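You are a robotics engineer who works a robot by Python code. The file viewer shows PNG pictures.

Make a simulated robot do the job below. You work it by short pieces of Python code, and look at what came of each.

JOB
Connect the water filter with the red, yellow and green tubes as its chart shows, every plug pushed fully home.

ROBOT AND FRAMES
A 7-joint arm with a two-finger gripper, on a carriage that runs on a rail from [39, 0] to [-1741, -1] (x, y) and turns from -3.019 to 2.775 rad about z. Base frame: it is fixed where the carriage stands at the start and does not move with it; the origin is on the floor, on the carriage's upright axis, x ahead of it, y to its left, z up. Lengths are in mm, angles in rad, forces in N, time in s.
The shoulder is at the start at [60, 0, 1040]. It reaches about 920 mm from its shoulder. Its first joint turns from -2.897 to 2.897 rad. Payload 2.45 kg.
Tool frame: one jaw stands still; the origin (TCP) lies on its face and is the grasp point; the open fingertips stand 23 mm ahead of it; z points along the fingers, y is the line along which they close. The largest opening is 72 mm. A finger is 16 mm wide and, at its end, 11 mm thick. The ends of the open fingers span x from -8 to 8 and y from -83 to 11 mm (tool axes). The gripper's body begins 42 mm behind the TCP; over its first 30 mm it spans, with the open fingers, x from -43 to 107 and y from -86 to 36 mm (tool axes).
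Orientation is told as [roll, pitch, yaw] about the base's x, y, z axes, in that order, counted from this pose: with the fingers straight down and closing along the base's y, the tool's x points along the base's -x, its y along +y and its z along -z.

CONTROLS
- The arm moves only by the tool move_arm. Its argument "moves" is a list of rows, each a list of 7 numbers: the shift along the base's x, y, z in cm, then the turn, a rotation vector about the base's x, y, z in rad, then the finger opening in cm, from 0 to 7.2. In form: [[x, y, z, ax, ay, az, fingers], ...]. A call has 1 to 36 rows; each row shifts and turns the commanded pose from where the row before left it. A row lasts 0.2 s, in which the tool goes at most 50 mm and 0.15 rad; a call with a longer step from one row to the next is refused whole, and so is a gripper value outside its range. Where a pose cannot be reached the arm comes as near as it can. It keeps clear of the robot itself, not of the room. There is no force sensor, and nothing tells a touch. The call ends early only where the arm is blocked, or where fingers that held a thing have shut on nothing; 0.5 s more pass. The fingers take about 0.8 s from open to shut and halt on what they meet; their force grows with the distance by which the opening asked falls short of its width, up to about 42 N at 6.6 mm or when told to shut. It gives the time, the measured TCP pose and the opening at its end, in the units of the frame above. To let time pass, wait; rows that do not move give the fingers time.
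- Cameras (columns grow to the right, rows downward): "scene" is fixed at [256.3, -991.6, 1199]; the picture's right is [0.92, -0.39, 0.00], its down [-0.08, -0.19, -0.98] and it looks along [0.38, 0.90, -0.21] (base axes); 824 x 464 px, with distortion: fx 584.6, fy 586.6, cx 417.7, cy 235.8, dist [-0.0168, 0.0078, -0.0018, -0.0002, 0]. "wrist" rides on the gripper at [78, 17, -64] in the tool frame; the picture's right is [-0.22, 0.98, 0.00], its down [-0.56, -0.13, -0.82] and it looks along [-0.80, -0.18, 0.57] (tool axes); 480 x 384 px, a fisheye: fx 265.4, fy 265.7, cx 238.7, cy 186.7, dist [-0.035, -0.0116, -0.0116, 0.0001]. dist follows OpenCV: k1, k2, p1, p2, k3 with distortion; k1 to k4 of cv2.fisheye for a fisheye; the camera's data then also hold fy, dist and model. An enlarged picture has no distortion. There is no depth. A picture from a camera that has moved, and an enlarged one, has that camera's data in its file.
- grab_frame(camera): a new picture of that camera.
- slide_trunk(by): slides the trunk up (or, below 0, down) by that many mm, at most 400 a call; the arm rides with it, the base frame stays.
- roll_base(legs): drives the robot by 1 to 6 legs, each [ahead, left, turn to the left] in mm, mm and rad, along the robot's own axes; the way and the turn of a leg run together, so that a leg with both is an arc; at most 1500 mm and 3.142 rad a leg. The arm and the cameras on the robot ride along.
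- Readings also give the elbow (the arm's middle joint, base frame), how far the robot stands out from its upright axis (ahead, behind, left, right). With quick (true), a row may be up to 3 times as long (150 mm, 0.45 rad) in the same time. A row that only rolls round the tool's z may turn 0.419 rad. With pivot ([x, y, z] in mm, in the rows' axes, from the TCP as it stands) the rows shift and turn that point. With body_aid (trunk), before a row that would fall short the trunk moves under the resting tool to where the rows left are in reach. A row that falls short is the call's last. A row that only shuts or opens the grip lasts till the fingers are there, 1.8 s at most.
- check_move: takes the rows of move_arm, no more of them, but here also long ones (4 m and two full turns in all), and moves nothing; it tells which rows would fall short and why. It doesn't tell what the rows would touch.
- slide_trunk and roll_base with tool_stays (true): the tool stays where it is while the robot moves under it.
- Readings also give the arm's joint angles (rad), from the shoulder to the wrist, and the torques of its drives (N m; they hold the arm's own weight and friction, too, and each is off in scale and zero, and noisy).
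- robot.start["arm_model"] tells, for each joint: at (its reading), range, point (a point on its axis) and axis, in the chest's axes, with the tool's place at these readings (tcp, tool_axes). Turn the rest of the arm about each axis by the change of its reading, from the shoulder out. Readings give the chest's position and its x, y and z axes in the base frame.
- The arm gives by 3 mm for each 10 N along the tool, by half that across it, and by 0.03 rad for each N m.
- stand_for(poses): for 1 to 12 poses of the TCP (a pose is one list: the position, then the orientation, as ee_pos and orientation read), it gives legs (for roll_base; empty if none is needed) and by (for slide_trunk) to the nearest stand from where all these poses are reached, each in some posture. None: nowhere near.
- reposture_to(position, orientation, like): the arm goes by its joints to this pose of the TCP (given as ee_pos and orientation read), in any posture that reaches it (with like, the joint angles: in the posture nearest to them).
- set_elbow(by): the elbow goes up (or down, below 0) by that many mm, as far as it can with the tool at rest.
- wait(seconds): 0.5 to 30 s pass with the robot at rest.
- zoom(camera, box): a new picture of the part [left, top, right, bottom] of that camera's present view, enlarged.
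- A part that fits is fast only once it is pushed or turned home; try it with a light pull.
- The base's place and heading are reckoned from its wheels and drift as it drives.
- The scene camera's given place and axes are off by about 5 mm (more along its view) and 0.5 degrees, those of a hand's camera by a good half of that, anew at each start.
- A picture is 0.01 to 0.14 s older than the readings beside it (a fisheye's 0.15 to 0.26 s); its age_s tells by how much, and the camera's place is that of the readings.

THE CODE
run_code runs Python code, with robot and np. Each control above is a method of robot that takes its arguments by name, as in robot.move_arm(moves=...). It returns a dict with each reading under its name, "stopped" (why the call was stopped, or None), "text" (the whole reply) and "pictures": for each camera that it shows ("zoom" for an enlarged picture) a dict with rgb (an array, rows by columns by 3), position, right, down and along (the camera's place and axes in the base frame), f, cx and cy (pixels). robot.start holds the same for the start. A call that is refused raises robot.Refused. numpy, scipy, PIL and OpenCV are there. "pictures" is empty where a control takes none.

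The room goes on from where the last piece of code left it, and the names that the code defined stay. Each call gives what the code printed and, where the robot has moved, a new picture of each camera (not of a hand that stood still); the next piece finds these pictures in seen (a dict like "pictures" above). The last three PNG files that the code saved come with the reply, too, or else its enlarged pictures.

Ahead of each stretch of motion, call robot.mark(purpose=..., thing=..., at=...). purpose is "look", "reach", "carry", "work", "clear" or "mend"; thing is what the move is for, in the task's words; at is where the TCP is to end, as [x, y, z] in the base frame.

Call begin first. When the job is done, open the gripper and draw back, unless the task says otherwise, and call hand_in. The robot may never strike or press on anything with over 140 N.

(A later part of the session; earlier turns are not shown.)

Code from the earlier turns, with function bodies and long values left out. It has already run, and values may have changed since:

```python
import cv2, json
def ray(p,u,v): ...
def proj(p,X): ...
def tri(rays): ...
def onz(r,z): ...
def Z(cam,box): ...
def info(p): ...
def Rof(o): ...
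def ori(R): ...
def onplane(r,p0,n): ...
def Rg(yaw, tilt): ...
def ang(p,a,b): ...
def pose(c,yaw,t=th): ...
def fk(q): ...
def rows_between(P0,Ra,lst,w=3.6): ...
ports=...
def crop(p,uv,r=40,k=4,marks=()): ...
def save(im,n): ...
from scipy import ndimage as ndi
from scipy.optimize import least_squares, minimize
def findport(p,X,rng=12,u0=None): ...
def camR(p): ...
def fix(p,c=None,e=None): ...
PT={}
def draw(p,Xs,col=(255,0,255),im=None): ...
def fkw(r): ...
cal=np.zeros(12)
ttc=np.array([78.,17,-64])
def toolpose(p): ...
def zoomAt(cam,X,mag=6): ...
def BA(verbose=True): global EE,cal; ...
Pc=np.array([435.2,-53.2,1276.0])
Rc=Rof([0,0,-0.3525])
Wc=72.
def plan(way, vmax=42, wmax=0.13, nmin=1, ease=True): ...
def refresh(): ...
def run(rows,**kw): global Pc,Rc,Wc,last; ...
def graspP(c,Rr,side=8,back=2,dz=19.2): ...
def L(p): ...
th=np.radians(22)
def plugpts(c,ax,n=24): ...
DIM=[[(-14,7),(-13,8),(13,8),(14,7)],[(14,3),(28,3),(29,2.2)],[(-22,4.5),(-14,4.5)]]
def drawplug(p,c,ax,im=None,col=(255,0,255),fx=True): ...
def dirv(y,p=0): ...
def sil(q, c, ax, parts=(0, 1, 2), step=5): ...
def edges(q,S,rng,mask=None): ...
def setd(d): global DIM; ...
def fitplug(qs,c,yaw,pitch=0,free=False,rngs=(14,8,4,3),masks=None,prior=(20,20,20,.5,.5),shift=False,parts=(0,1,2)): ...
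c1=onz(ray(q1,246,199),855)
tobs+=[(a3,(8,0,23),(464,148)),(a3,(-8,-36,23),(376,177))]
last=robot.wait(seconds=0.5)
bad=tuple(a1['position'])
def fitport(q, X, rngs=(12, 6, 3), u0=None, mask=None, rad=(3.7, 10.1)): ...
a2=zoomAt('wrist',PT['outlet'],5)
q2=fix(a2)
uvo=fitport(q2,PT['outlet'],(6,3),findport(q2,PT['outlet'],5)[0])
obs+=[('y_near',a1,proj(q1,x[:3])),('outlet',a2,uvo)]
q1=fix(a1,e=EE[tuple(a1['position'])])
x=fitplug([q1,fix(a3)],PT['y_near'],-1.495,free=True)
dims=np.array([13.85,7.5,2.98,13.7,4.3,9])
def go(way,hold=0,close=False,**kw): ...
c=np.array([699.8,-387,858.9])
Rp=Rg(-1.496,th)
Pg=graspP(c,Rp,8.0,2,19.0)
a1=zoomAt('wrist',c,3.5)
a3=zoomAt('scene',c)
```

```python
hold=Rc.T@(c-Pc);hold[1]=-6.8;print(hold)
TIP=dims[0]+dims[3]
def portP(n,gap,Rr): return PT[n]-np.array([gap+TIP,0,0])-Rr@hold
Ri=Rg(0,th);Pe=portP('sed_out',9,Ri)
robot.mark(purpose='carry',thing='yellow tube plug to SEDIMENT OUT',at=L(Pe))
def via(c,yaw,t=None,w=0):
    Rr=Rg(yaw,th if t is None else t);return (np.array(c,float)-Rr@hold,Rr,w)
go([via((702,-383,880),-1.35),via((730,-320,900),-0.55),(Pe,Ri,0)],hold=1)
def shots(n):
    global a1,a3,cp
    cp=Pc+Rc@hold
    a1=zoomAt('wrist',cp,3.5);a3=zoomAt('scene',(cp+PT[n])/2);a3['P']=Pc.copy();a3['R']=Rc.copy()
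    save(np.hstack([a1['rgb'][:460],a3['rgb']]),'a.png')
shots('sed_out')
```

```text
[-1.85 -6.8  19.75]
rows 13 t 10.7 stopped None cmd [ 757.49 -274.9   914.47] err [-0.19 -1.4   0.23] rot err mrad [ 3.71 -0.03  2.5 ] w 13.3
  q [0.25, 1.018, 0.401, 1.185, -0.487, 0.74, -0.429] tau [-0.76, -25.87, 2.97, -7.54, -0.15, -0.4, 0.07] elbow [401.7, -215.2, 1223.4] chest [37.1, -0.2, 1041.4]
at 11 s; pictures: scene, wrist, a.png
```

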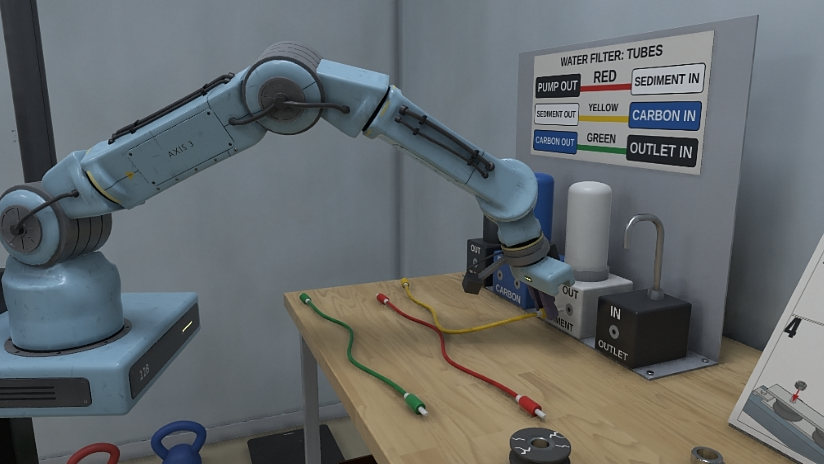

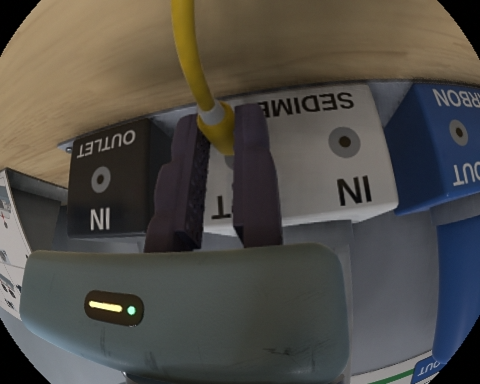

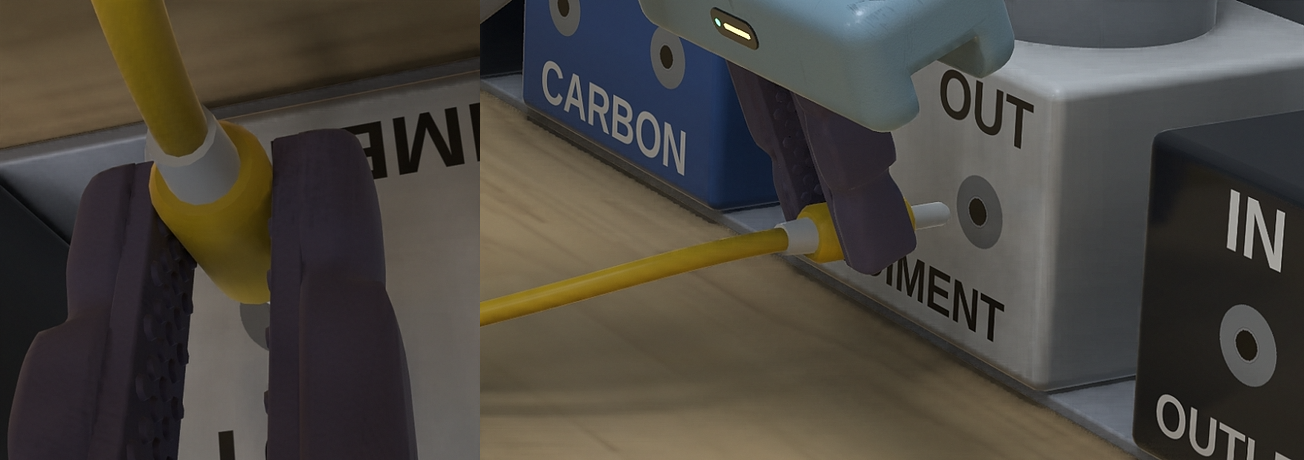

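```python
def addports(ns):
    ims=[]
    for n in ns:
        z=zoomAt('wrist',PT[n],6);q=fix(z);uv=fitport(q,PT[n],(20,10,5,3),rad=(3.5,9.5));obs.append((n,z,uv));ims.append(crop(z,uv,110,1,[uv,proj(q,PT[n])]))
    save(np.hstack(ims),'c.png')
def fmask(p,k=9):
    g=cv2.GaussianBlur(p['rgb'],(0,0),1.2).astype(int)
    m=(g[...,2]>g[...,1]+4)&(g[...,0]>=g[...,1])&(g[...,2]>=g[...,0]-1)&(g[...,1]<90)
    m=cv2.morphologyEx(m.astype(np.uint8),cv2.MORPH_OPEN,np.ones((5,5),np.uint8))
    return cv2.dilate(m,np.ones((k,k),np.uint8))>0
addports(['outlet','sed_in','car_out']);BA()
def align(n,rngs=(10,6,4,3)):
    global xf
    q1=fix(a1,e=EE[tuple(a1['position'])]);q3=fix(a3);m1,m3=fmask(a1,13),fmask(a3,5)
    xf=x=fitplug([q1,q3],cp,0,0,masks=[m1,m3],rngs=rngs,prior=(5,5,5,.05,.1))
    tip=x[:3]+dirv(*x[3:5])*TIP
    print('tip-port',tip-PT[n],'centre-port',x[:3]-PT[n],'centre-pred',x[:3]-cp)
    i1=drawplug(q1,x[:3],dirv(*x[3:5]),fx=False);i3=drawplug(q3,x[:3],dirv(*x[3:5]),fx=False)
    i1[m1]=i1[m1]//2+np.array([0,40,0],np.uint8)
    uv=proj(q3,x[:3]+[10,0,0])
    save(np.hstack([i1,crop({'rgb':i3},uv,120,2,[proj(q3,PT[n])]),crop(a3,uv,120,2)]),'b.png');return tip
tip=align('sed_out')
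```

```text
port [260.57 199.53   0.99   0.99] 120 0.28
port [219.38 206.28   0.99   0.99] 120 0.44
port [272.   240.5    0.98   0.98] 120 0.49
car_in [803.57 -71.48 896.11] [0.82 0.85 0.67]
car_out [ 803.68 -131.37  896.11] [0.74 0.82 0.66]
g_far [461.06  42.19 858.99] [0.83 1.02 0.72]
g_near [ 497.89 -398.8   858.98] [0.74 1.12 0.7 ]
outlet [ 803.99 -382.13  896.15] [0.69 0.79 0.64]
pump [803.47  25.42 896.12] [0.96 0.96 0.68]
r_far [591.95 -13.78 858.97] [0.82 0.87 0.72]
r_near [ 620.2  -455.64  858.72] [0.74 0.91 0.68]
sed_in [ 803.7  -221.31  896.14] [0.72 0.78 0.66]
sed_out [ 803.87 -281.13  896.15] [0.73 0.85 0.66]
y_far [664.39  54.63 858.89] [1.01 0.96 0.74]
y_near [ 700.28 -386.97  858.59] [0.65 0.8  0.64]
cal [-1.85 -0.36  8.41 -4.86 -3.42 -0.94  1.17  2.98  3.75 -2.42 -1.96 -2.33] 
sd [2.03 1.2  1.35 1.24 2.24 1.32 0.42 0.38 0.61 1.83 1.8  1.64] cost 11.125023965372925
tool scene (0, 0, 23) [ 0.08 -0.18]
tool scene (0, 0, 23) [0.48 0.17]
tool scene (0, -83, 23) [-0.05  0.05]
tool scene (0, -83, 23) [0.3  0.08]
tool wrist (8, 0, 23) [-0.79 -0.06]
tool wrist (8, -72, 23) [ 0.01 -0.22]
tool wrist (-8, -72, 23) [0.61 0.15]
tool scene (8, 0, 23) [-0.77 -0.8 ]
tool scene (-8, -36, 23) [ 0.42 -1.14]
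pose err [ 0.05 -0.06 -0.12 -0.37 -0.38  0.14]
pose err [-0.29 -0.11  0.56  0.45 -0.71  0.24]
pose err [ 0.26  1.33 -0.7  -0.47  0.14 -0.33]
pose err [ 0.82 -0.14 -0.61 -0.03  0.49 -0.28]
fit [ 765.46 -281.62  897.43] yaw,pitch [0.0118, 0.004] dims  n [94, 56] med 0.23 
tip-port [-10.86  -0.16   1.4 ] centre-port [-38.41  -0.49   1.29] centre-pred [-1.14  0.09  0.58]
at 11 s; pictures: c.png, b.png
```

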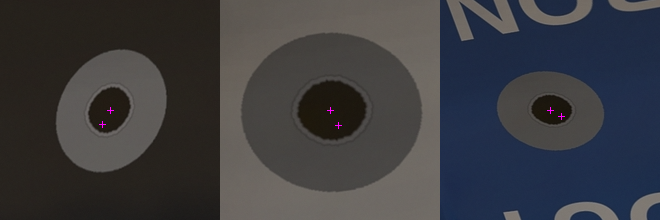

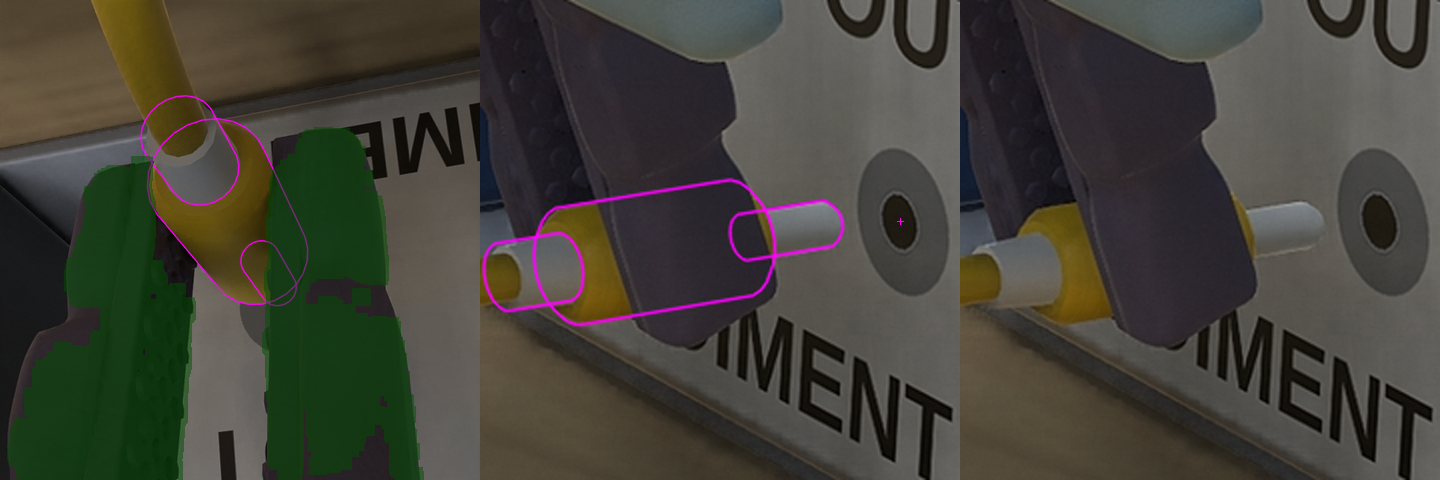

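```python
hold=Rc.T@(xf[:3]-Pc)
d=PT['sed_out']-tip;P0=Pc+d   # TCP with the tip at the mouth
robot.mark(purpose='work',thing='yellow tube plug into SEDIMENT OUT',at=L(P0+[14,0,0]))
go([(P0-[5,0,0],Rc,0),(P0+[5,0,0],Rc,0)],vmax=5,hold=1,ease=False)
shots('sed_out')
def campose(ns):
    # correction of the present wrist camera from the ports
    O=[];ims=[]
    for n in ns:
        z=zoomAt('wrist',PT[n],6);q=fix(z);uv=fitport(q,PT[n],(25,12,5,3),rad=(3.5,9.5));O.append((n,z,uv));ims.append(crop(z,uv,110,1,[uv,proj(q,PT[n])]))
    f=lambda e:np.r_[np.ravel([proj(fix(z,e=e),PT[n])-uv for n,z,uv in O])/1.5,e/np.array([1,1,1,1.5,1.5,1.5])]
    e=least_squares(f,np.zeros(6)).x;EE[tuple(z['position'])]=e;print('cam err',e);save(np.hstack(ims),'c.png');return O
campose(['outlet','sed_in','car_out']);tip=align('sed_out')
```

```text
rows 5 t 11.9 stopped None cmd [ 773.35 -274.74  913.07] err [-1.35 -0.46 -0.87] rot err mrad [3.71 2.98 5.49] w 13.3
  q [0.225, 1.058, 0.396, 1.094, -0.496, 0.799, -0.454] tau [0.44, -26.67, 3.02, -8.69, -0.29, -1.07, -0.01] elbow [412.1, -212.2, 1208.0] chest [36.7, -0.1, 1041.4]
port [246.81 208.86   1.     1.  ] 120 0.48
port [204.33 215.12   1.     1.  ] 120 0.44
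port [329.71 236.53   1.     1.  ] 120 0.55
cam err [ 1.25  0.98 -0.56 -0.44  0.25 -0.74]
fit [ 779.75 -281.44  896.02] yaw,pitch [0.013, 0.0032] dims  n [95, 51] med 0.41 
tip-port [ 3.43  0.04 -0.04] centre-port [-24.12  -0.32  -0.12] centre-pred [-1.57  0.01 -0.01]
at 12 s; pictures: scene, wrist, a.png, c.png, b.png
```

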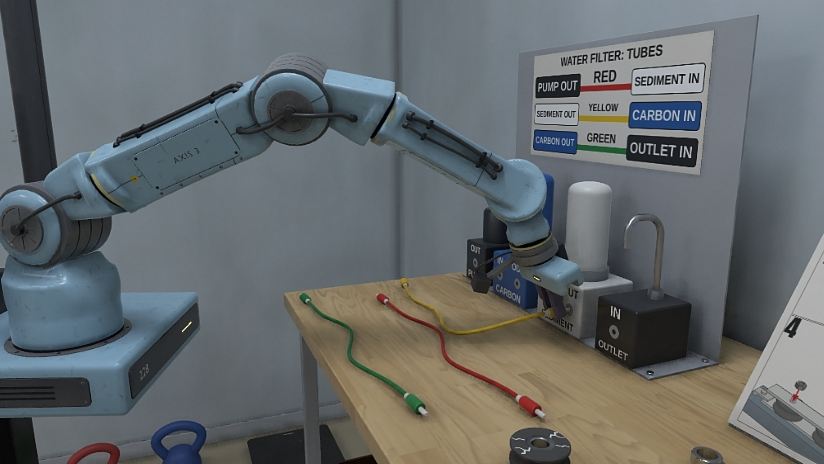

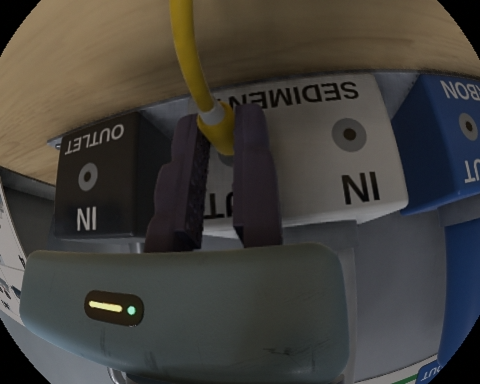

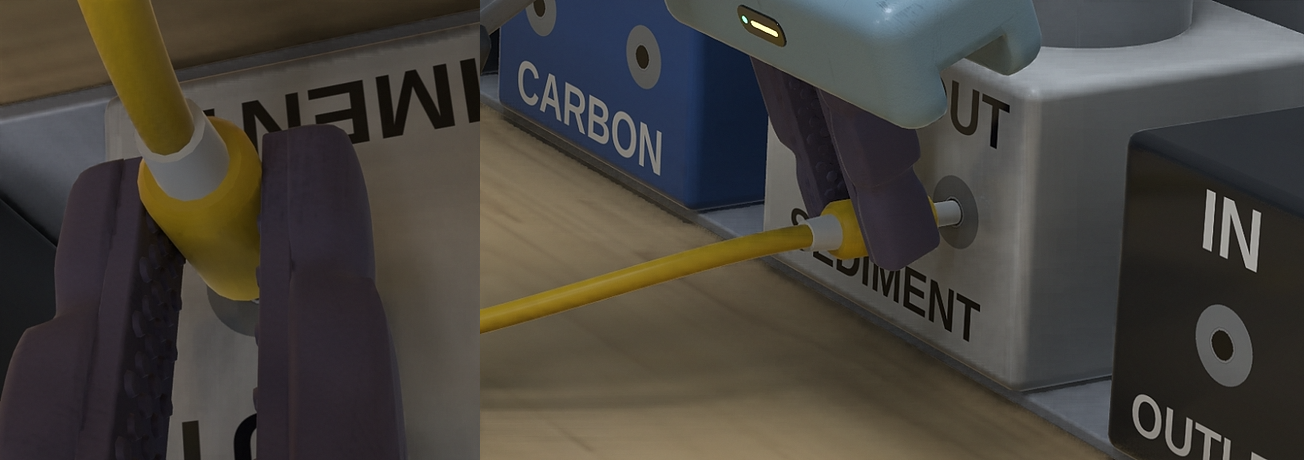

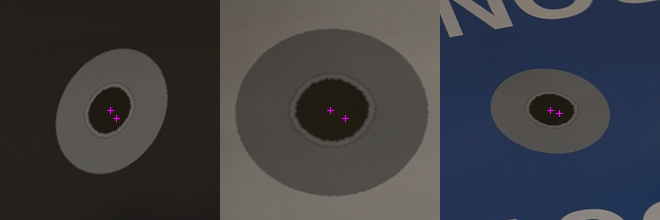

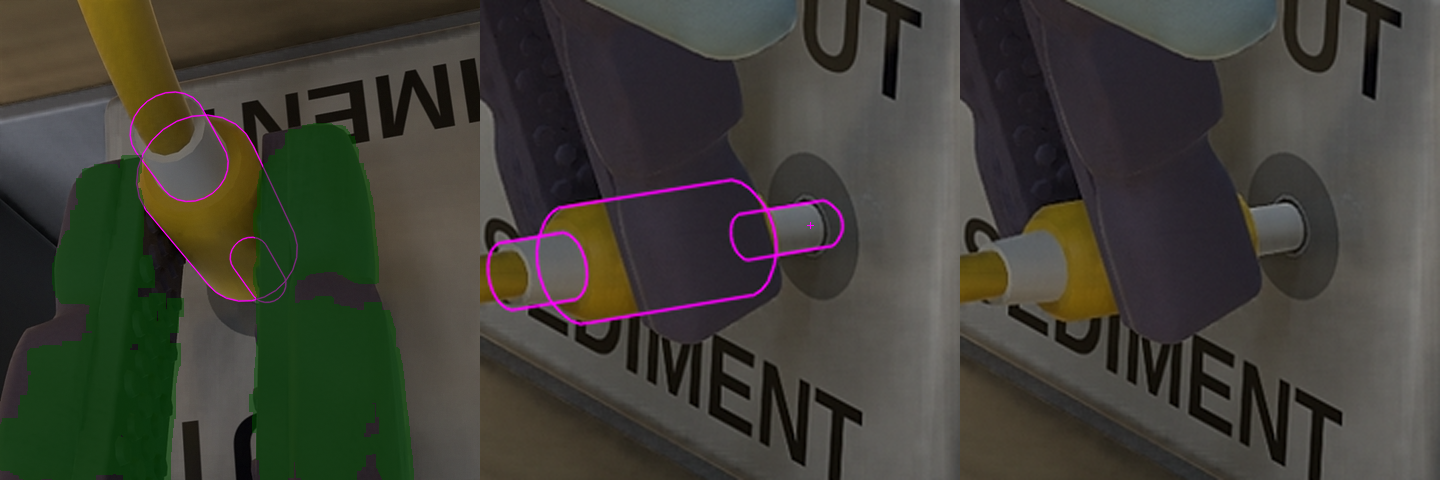

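```python
go([(P0+[18.5,0,0],Rc,0)],vmax=4,hold=1,ease=False)
shots('sed_out');campose(['outlet','sed_in']);cp=PT['sed_out']-[15,0,0];tip=align('sed_out')
```

```text
rows 5 t 12.9 stopped None cmd [ 786.85 -274.74  913.07] err [-4.85 -1.06 -1.47] rot err mrad [4.64 7.97 1.85] w 13.3
  q [0.204, 1.087, 0.391, 1.023, -0.504, 0.853, -0.473] tau [-2.78, -28.64, 3.33, -10.03, -0.1, -2.81, 0.04] elbow [419.7, -207.4, 1196.8] chest [35.2, -0.8, 1040.2]
port [254.24 210.02   1.     0.99] 120 0.46
port [205.41 216.95   0.99   0.99] 120 0.46
cam err [ 0.72  1.13 -1.32 -0.36  0.16 -0.52]
fit [ 789.63 -281.35  896.1 ] yaw,pitch [0.0034, -0.0075] dims  n [99, 39] med 0.39 
tip-port [13.31 -0.12 -0.26] centre-port [-14.24  -0.22  -0.05] centre-pred [ 0.76 -0.22 -0.05]
at 13 s; pictures: scene, wrist, a.png, c.png, b.png
```

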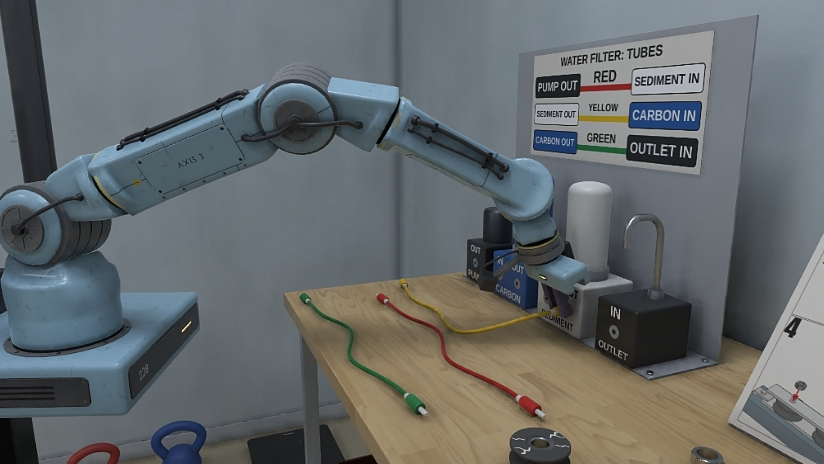

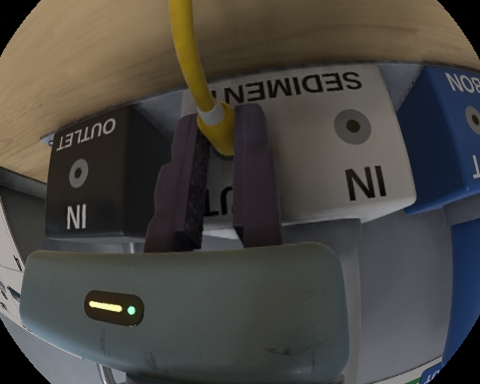

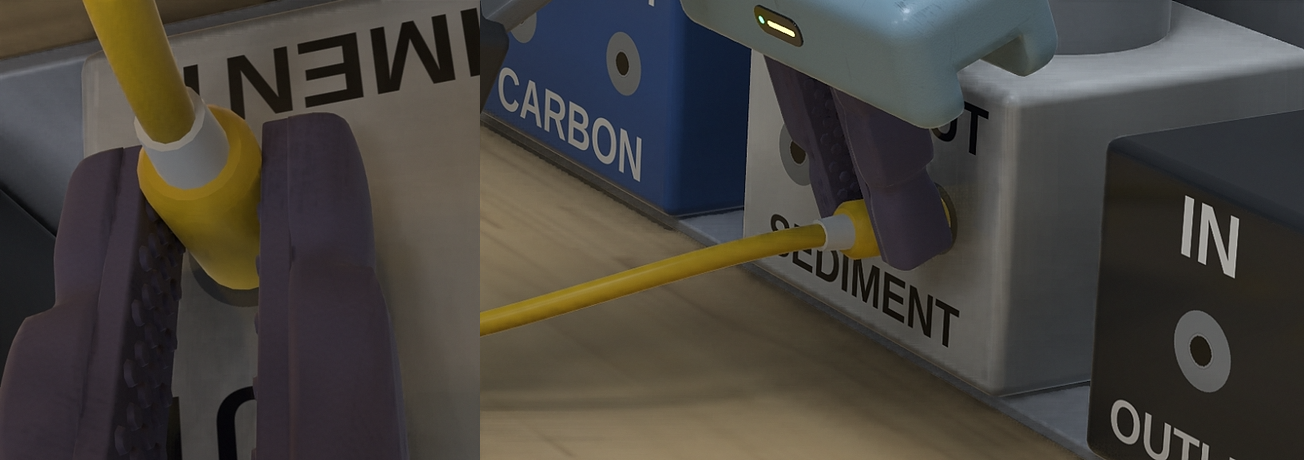

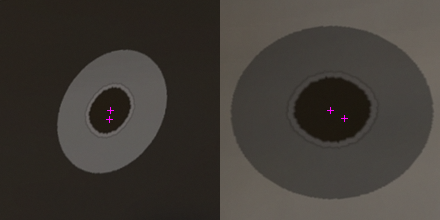

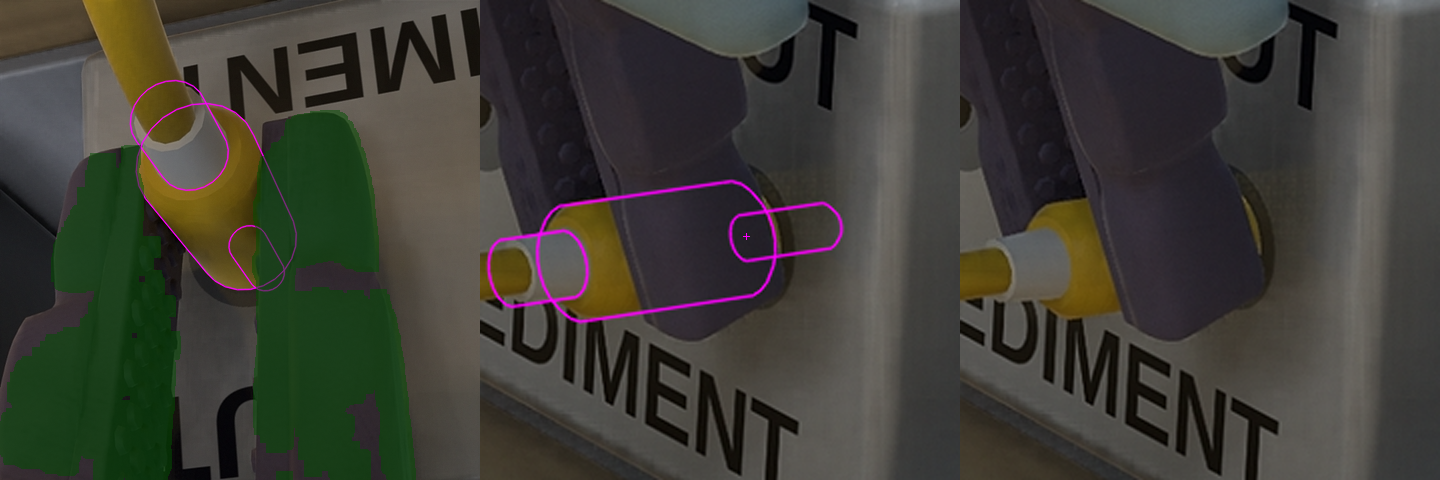

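```python
def lever(r):
    q=r['joint angles'];Ax=np.array(r['chest axes']).T;J=[]
    p0,R_,_=fk(q);p0=p0+R_@hold
    for i in range(7):
        q2=np.array(q);q2[i]+=1e-4;p,R_,_=fk(q2);J.append(Ax@(p+R_@hold-p0)/1e-4/1000)
    return np.array(J)
print(lever(last).T)
go([(P0+[22,0,0],Rc,0)],vmax=4,hold=1,ease=False)
shots('sed_out');campose(['outlet','sed_in']);cp=PT['sed_out']-[14,0,0];tip=align('sed_out')
import os
os.remove('a.png');os.remove('c.png')
```

```text
[[-0.26 -0.12  0.19 -0.24  0.03 -0.15 -0.01]
 [-0.7   0.08  0.43  0.23  0.13  0.08 -0.  ]
 [-0.   -0.73  0.13 -0.35  0.01 -0.06 -0.  ]]
rows 2 t 13.4 stopped None cmd [ 790.35 -274.74  913.07] err [-8.15 -1.06 -1.37] rot err mrad [ 6.53 14.96 -0.43] w 13.3
  q [0.201, 1.093, 0.387, 1.009, -0.506, 0.867, -0.476] tau [-4.46, -29.73, 4.2, -12.41, 0.0, -4.81, -0.06] elbow [420.7, -206.9, 1195.9] chest [35.0, 0.1, 1040.1]
port [248.86 209.22   1.01   1.01] 120 0.49
port [213.31 214.66   1.01   1.01] 120 0.52
cam err [ 0.55  1.06  0.66 -0.5   0.49 -1.13]
fit [ 790.32 -281.28  896.36] yaw,pitch [0.0004, -0.0139] dims  n [98, 42] med 0.25 
tip-port [14.   -0.14 -0.17] centre-port [-13.55  -0.15   0.21] centre-pred [ 0.45 -0.15  0.21]
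at 13 s; pictures: scene, wrist, b.png
```

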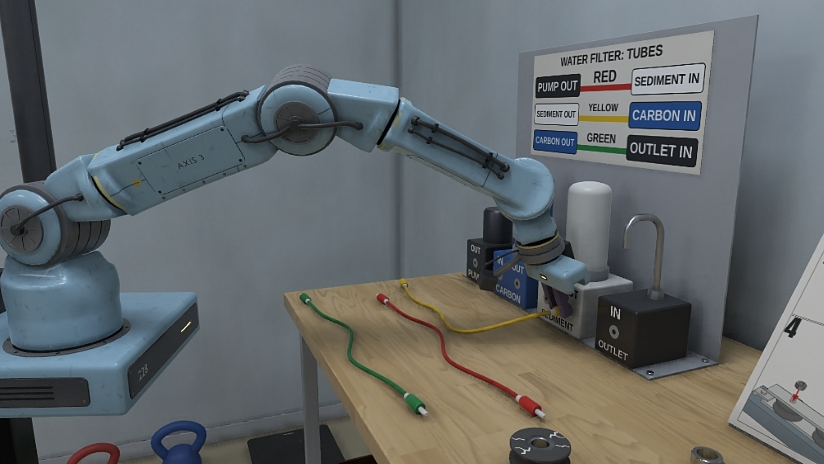

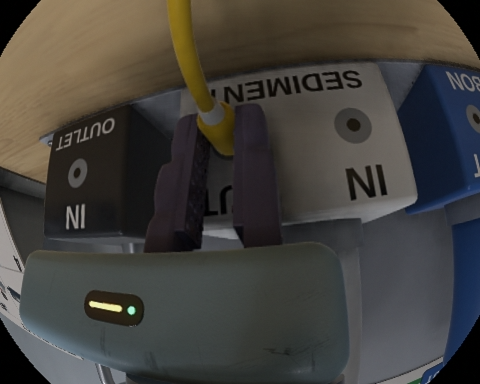

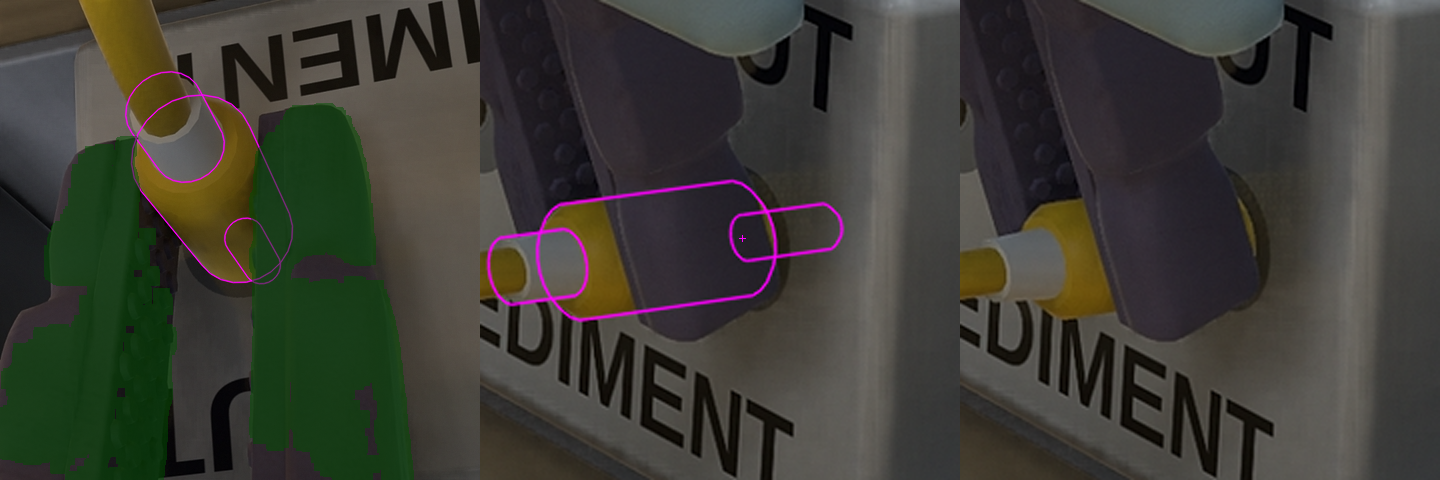

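```python
robot.mark(purpose='work',thing='light pull on yellow tube plug in SEDIMENT OUT',at=L(P0+[12,0,0]))
go([(P0+[11.8,0,0],Rc,0)],vmax=5.5,hold=1,ease=False)
shots('sed_out');campose(['outlet','sed_in']);cp=PT['sed_out']-[14.5,0,0];tip=align('sed_out')
os.remove('a.png');os.remove('c.png')
t1=Z('scene',[360,260,590,390]);t1['cam']='scene';save(t1['rgb'],'d.png')
```

```text
rows 3 t 14.1 stopped None cmd [ 780.15 -274.74  913.07] err [ 1.65 -1.06 -1.87] rot err mrad [ 0.93 -3.03  3.38] w 13.3
  q [0.211, 1.077, 0.393, 1.051, -0.497, 0.819, -0.463] tau [0.34, -26.06, 2.86, -6.87, -0.12, 0.49, -0.03] elbow [418.3, -203.8, 1202.8] chest [38.3, -0.5, 1039.9]
port [236.64 220.41   1.01   1.01] 120 0.46
port [208.02 218.72   1.02   1.01] 120 0.59
cam err [1.5  0.05 1.22 0.12 0.54 1.05]
fit [ 790.22 -281.52  896.09] yaw,pitch [0.0054, 0.0038] dims  n [93, 40] med 0.25 
tip-port [13.9  -0.24  0.05] centre-port [-13.64  -0.39  -0.06] centre-pred [ 0.86 -0.39 -0.06]
at 14 s; pictures: scene, wrist, b.png, d.png
```

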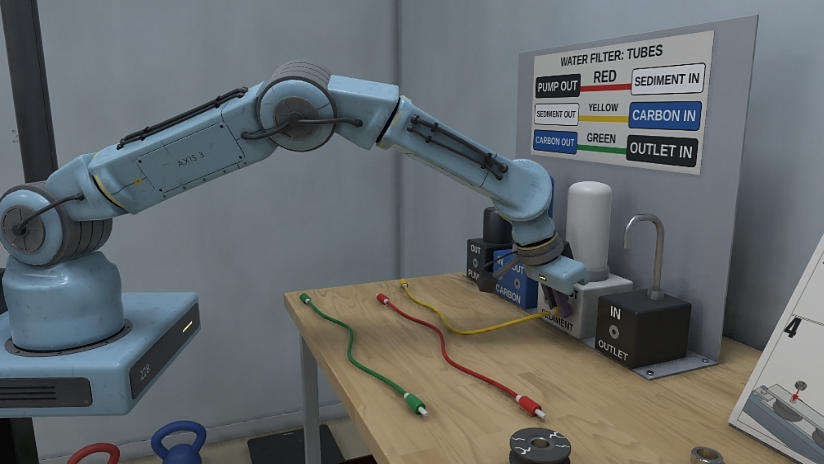

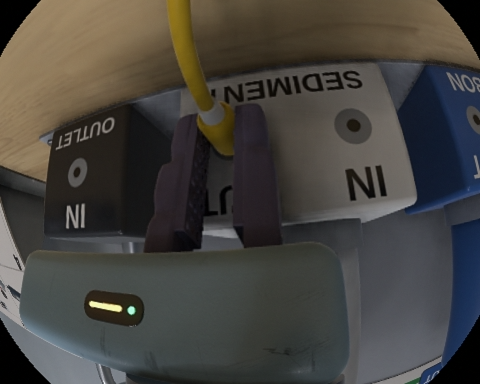

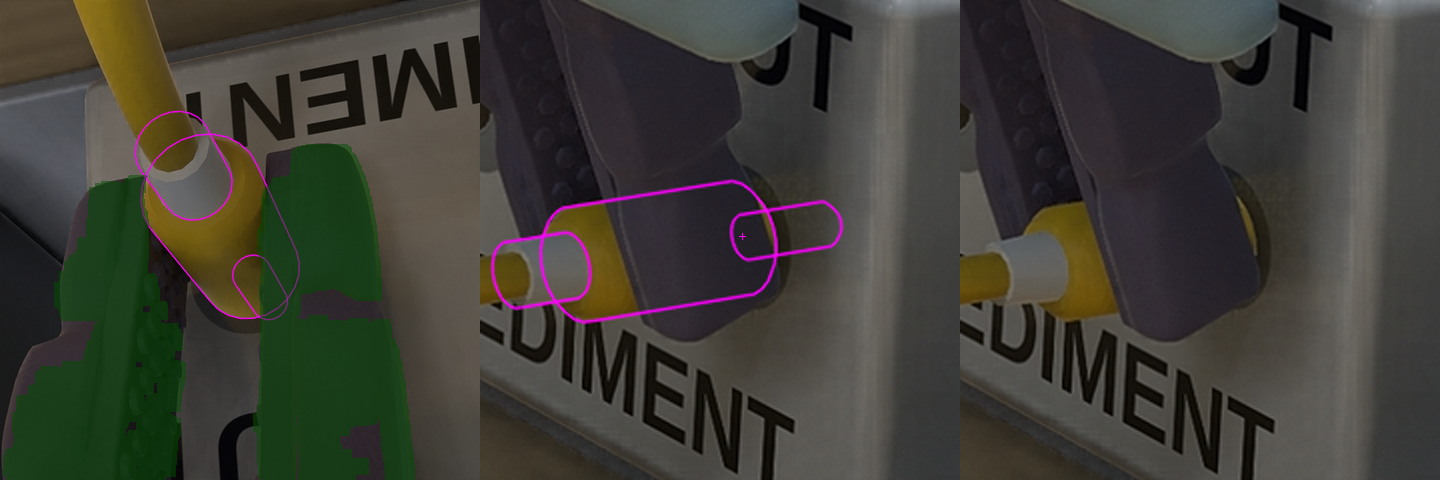

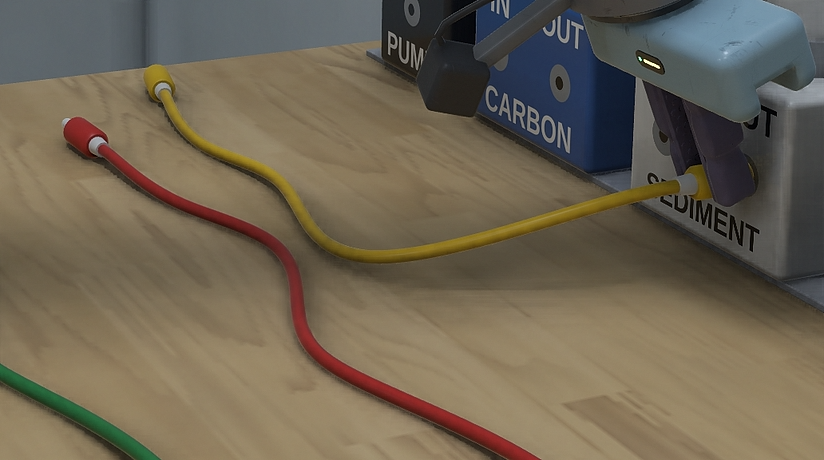

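```python
ZP=858.7
def findlying(c,yaw,name='a.png'):
    z=zoomAt('scene',c);q=fix(z);x=fitplug([q],[c[0],c[1],ZP],yaw,prior=(20,20,.001,.5,.001),rngs=(14,10,6,4,3))
    uv=proj(q,x[:3]);save(np.hstack([crop({'rgb':drawplug(q,x[:3],dirv(*x[3:5]),fx=False)},uv,100,2),crop(z,uv,100,2)]),name);return x,z
c=onz(ray(fix(t1),159,81),ZP);print(c)
xl,zl=findlying(c,1.4)
```

```text
[663.98  64.64 858.7 ]
fit [662.52  61.27 858.7 ] yaw,pitch [1.3349, -0.0001] dims  n [52] med 0.24
at 14 s; pictures: a.png
```

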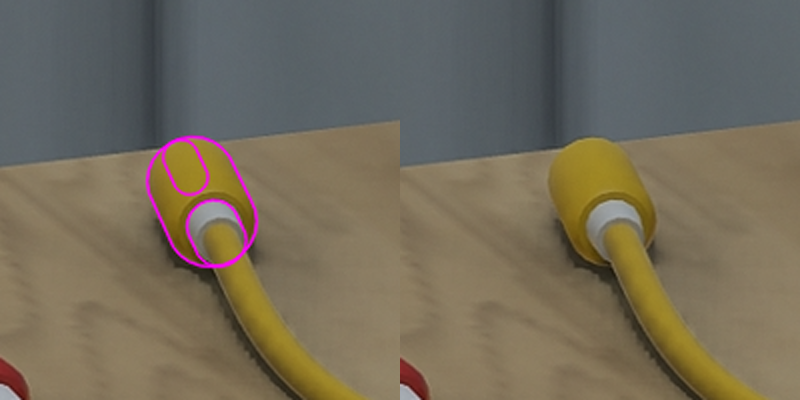

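```python
def release(thing):
    robot.mark(purpose='clear',thing=thing,at=L(Pc+[1.5,4,0]-Rc[:,2]*28))
    up=-Rc[:,2]*28/10
    run([[0.15,0,0,0,0,0,2.0],[0,0,0,0,0,0,2.8],[0,.4,0,0,0,0,3.0],[float(v) for v in up*.35]+[0,0,0,3.0],[float(v) for v in up*.65]+[0,0,0,3.0]])
release('yellow tube plug in SEDIMENT OUT')
Rp=Rg(xl[3],th);Pg=graspP(xl[:3],Rp,12,2,19);Ppre=Pg+[0,0,35]
robot.mark(purpose='reach',thing='yellow tube, left plug',at=L(Pg))
go([((725,-215,965),Rg(0.25,th),34),((665,-20,950),Rg(1.1,th),34),(Ppre,Rp,34)],hold=2)
def lookplug(c,yaw):
    global a1,a3
    a1=zoomAt('wrist',c,4.5);a3=zoomAt('scene',np.array(c)+[0,0,15]);a3['P']=Pc.copy();a3['R']=Rc.copy()
    # wrist camera placed by the commanded pose (less noisy than one reading)
    w=dict(a1);Pm=(2*Pc+a1['P']+np.array(last['ee_pos']))/4;w['position']=Pm+a1['R']@ttc;q1=fix(w);q3=fix(a3)
    x=fitplug([q1],c,yaw,prior=(20,20,20,.5,.005),rngs=(30,20,14,8,4,3))
    x2=fitplug([q1,q3],x[:3],x[3],rngs=(8,4,3))
    print('Pm-Pc',Pm-Pc)
    i3=drawplug(q3,x2[:3],dirv(*x2[3:5]),draw(a3,[Pc+Rc@[xx,y,23] for xx in (-8,8) for y in (0,-Wc)]),fx=False)
    save(np.hstack([drawplug(q1,x2[:3],dirv(*x2[3:5]),fx=False)[:460],i3]),'a.png');return x,x2,Pm-Pc
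xa,xb,dd=lookplug(xl[:3],xl[3])
save(zoomAt('scene',PT['sed_out'])['rgb'],'b.png')
```

```text
rows 5 t 15.8 stopped None cmd [ 771.16 -270.74  939.03] err [-0.06 -1.06 -1.33] rot err mrad [ 0.93 -3.03  1.38] w 28.4
  q [0.222, 1.012, 0.396, 1.11, -0.49, 0.824, -0.456] tau [-0.48, -26.27, 2.87, -7.95, -0.19, -0.35, -0.06] elbow [407.7, -206.0, 1227.7] chest [36.2, 0.1, 1040.4]
rows 13 t 18.5 stopped None cmd [648.72  55.21 911.32] err [ 0.98  0.89 -0.62] rot err mrad [-1.06  4.07  4.57] w 33.1
  q [0.152, 0.937, 0.833, 1.702, -0.658, 0.74, -1.122] tau [0.24, -21.44, 5.82, -5.36, 0.02, -0.39, 0.09] elbow [406.8, -162.8, 1260.0] chest [36.0, 0.3, 1039.9]
fit [663.73  62.73 857.76] yaw,pitch [1.3365, 0.0027] dims  n [177] med 0.23 
fit [663.6   62.54 857.98] yaw,pitch [1.335, -0.0017] dims  n [179, 50] med 0.26 
Pm-Pc [ 0.14 -0.07  0.14]
at 19 s; pictures: scene, wrist, a.png, b.png
```

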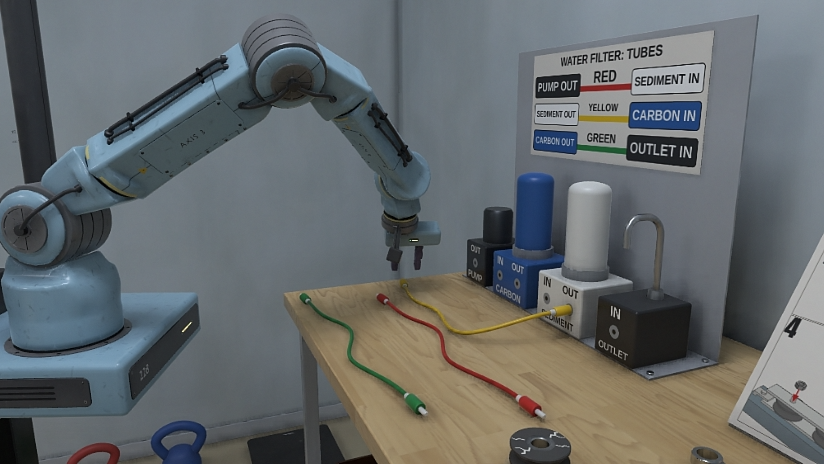

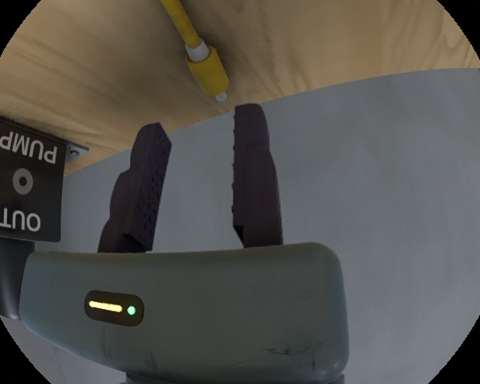

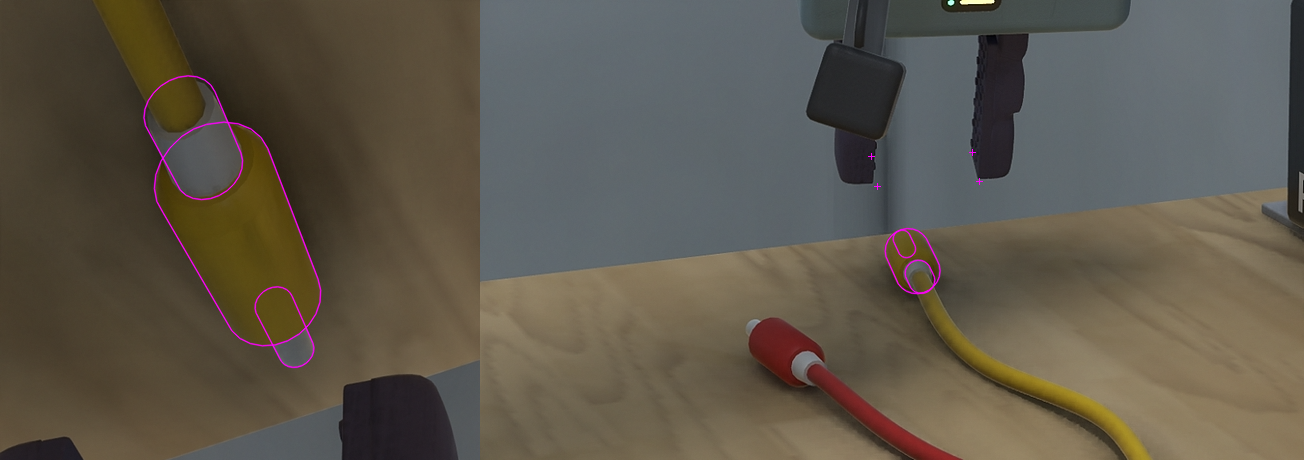

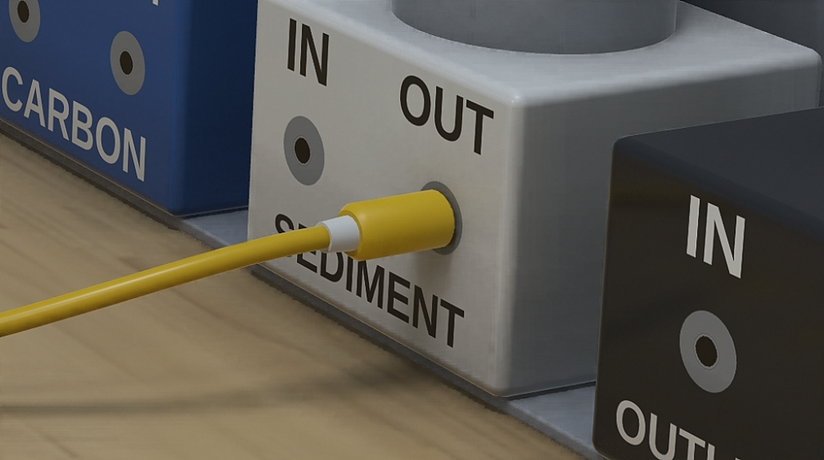

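```python
def grab(x,dd,thing,t=None):
    global hold
    c=x[:3]-dd;Rp=Rg(x[3],th if t is None else t);Pg=graspP(c,Rp,8.0,2,19.0)
    robot.mark(purpose='reach',thing=thing,at=L(Pg))
    r=go([(graspP(c,Rp,11,2,19.0)+[0,0,9],Rp,31),(Pg,Rp,28)],vmax=12,close=True)
    hold=Rc.T@(c-Pc);hold[1]=-6.8
    assert 12<r['width']<15
grab(xb,dd,'yellow tube, left plug')
Pe=portP('car_in',8,Ri)
robot.mark(purpose='carry',thing='yellow tube plug to CARBON IN',at=L(Pe))
go([via((672,55,876),1.25),via((728,10,897),0.65),via((757,-45,898),0.15),(Pe,Ri,0)],hold=2)
shots('car_in')
```

```text
rows 5 t 20.3 stopped None cmd [653.55  55.61 875.46] err [ 0.35 -0.31 -0.56] rot err mrad [-0.63  5.87  5.24] w 12.2
  q [0.126, 1.0, 0.792, 1.689, -0.674, 0.682, -1.107] tau [-0.13, -21.83, 5.1, -5.12, -0.01, -0.22, 0.01] elbow [423.2, -159.1, 1236.0] chest [36.0, 0.2, 1039.9]
rows 13 t 23.0 stopped None cmd [758.91 -64.68 913.73] err [-0.61 -0.22  0.27] rot err mrad [ 4.64 -1.02  3.88] w 12.2
  q [-0.15, 0.878, 0.216, 1.447, -0.424, 0.531, 0.005] tau [-0.65, -24.69, 1.46, -6.89, -0.17, -0.43, 0.01] elbow [425.3, -81.0, 1269.0] chest [36.3, 0.9, 1039.2]
at 23 s; pictures: scene, wrist, a.png
```

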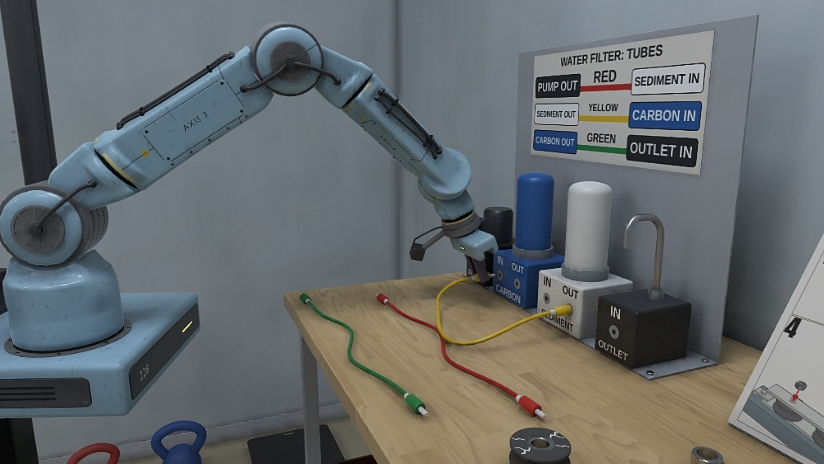

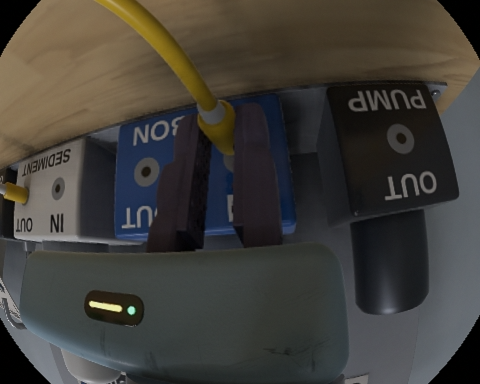

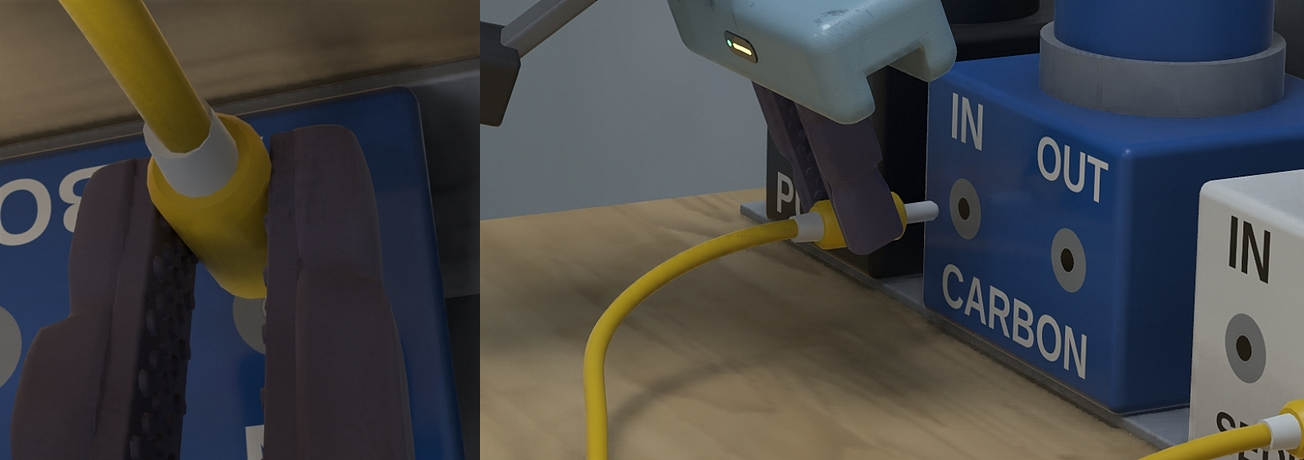

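```python
def BA(verbose=True):
    global cal,EE
    nm=sorted({o[0] for o in obs})
    keys=sorted({tuple(o[1]['position']) for o in obs if o[1]['cam']=='wrist'});N=len(nm)
    def f(x,rep=False):
        c=x[:12];X=dict(zip(nm,x[12:12+3*N].reshape(-1,3)));E=dict(zip(keys,x[12+3*N:].reshape(-1,6)));res=[]
        for n,p,uv in obs:
            q=fix(p,c,E[tuple(p['position'])] if p['cam']=='wrist' else None)
            d=(X[n]-q['position'])@q['along'];e=(proj(q,X[n])-uv)
            sg=np.hypot(0.3,0.08*p['f']/d)*(1 if n in ports else 4)
            res+=list(e/sg)
            if rep and np.abs(e/sg).max()>1.5: print('big',n,p['cam'],e/sg)
        for p,t,uv in tobs:
            q=fix(p,c);Xw=p['P']+p['R']@np.array(t);d=(Xw-q['position'])@q['along'];e=(proj(q,Xw)-uv)*d/p['f'];res+=list(e/(0.5 if p['cam']=='wrist' else 1.2))
        for e in E.values(): res+=list(e/np.array([1,1,1,1.5,1.5,1.5]))
        res+=list(c/np.array([4,4,7,7,7,7,2.5,2.5,4,4,4,4]))
        Q=np.array([X[n] for n in ports]);res+=list((Q[:,2]-Q[:,2].mean())/0.1)+list((Q[:,0]-np.polyval(np.polyfit(Q[:,1],Q[:,0],1),Q[:,1]))/0.03)
        zs=np.array([X[n][2] for n in nm if n[1:] in('_far','_near')]);res+=list((zs-zs.mean())/0.5)
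        return np.array(res)
    x0=np.r_[cal,np.ravel([PT[n] for n in nm]),np.ravel([EE.get(k,np.zeros(6)) for k in keys])]
    r=least_squares(f,x0,max_nfev=3);cal=r.x[:12]
    EE=dict(zip(keys,r.x[12+3*N:].reshape(-1,6)))
    for i,n in enumerate(nm): PT[n]=r.x[12+3*i:15+3*i]
    for n in ports: print(n,PT[n])
    print('cal',cal,'cost',r.cost);f(r.x,verbose)
def fmask(p,k=9):
    g=cv2.GaussianBlur(p['rgb'],(0,0),1.2).astype(int)
    m=(g[...,2]>=g[...,1])&(g[...,0]>=g[...,1]+1)&(g[...,1]<90)&(g[...,0]<g[...,2]*1.35+4)
    m=cv2.morphologyEx(m.astype(np.uint8),cv2.MORPH_OPEN,np.ones((5,5),np.uint8))
    return cv2.dilate(m,np.ones((k,k),np.uint8))>0
addports(['pump','sed_in','car_out']);BA();tip=align('car_in')
```

```text
port [194.91 237.15   0.99   0.99] 120 0.48
port [269.27 209.81   1.     1.  ] 120 0.51
port [236.79 199.3    1.     1.  ] 120 0.23
pump [803.63  25.6  895.87]
car_in [803.73 -71.32 895.83]
car_out [ 803.8  -131.18  895.83]
sed_in [ 803.88 -221.23  895.84]
sed_out [ 803.95 -281.1   895.87]
outlet [ 804.06 -382.1   895.87]
cal [-1.95 -0.12  8.25 -4.76 -3.28 -0.6   1.2   3.07  3.5  -2.1  -1.21 -2.95] cost 14.636913261292568
fit [766.17 -70.63 895.78] yaw,pitch [0.0197, 0.01] dims  n [83, 52] med 0.39 
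tip-port [-10.02   1.23   0.22] centre-port [-37.56   0.69  -0.05] centre-pred [-1.86  0.85 -0.33]
at 23 s; pictures: c.png, b.png
```

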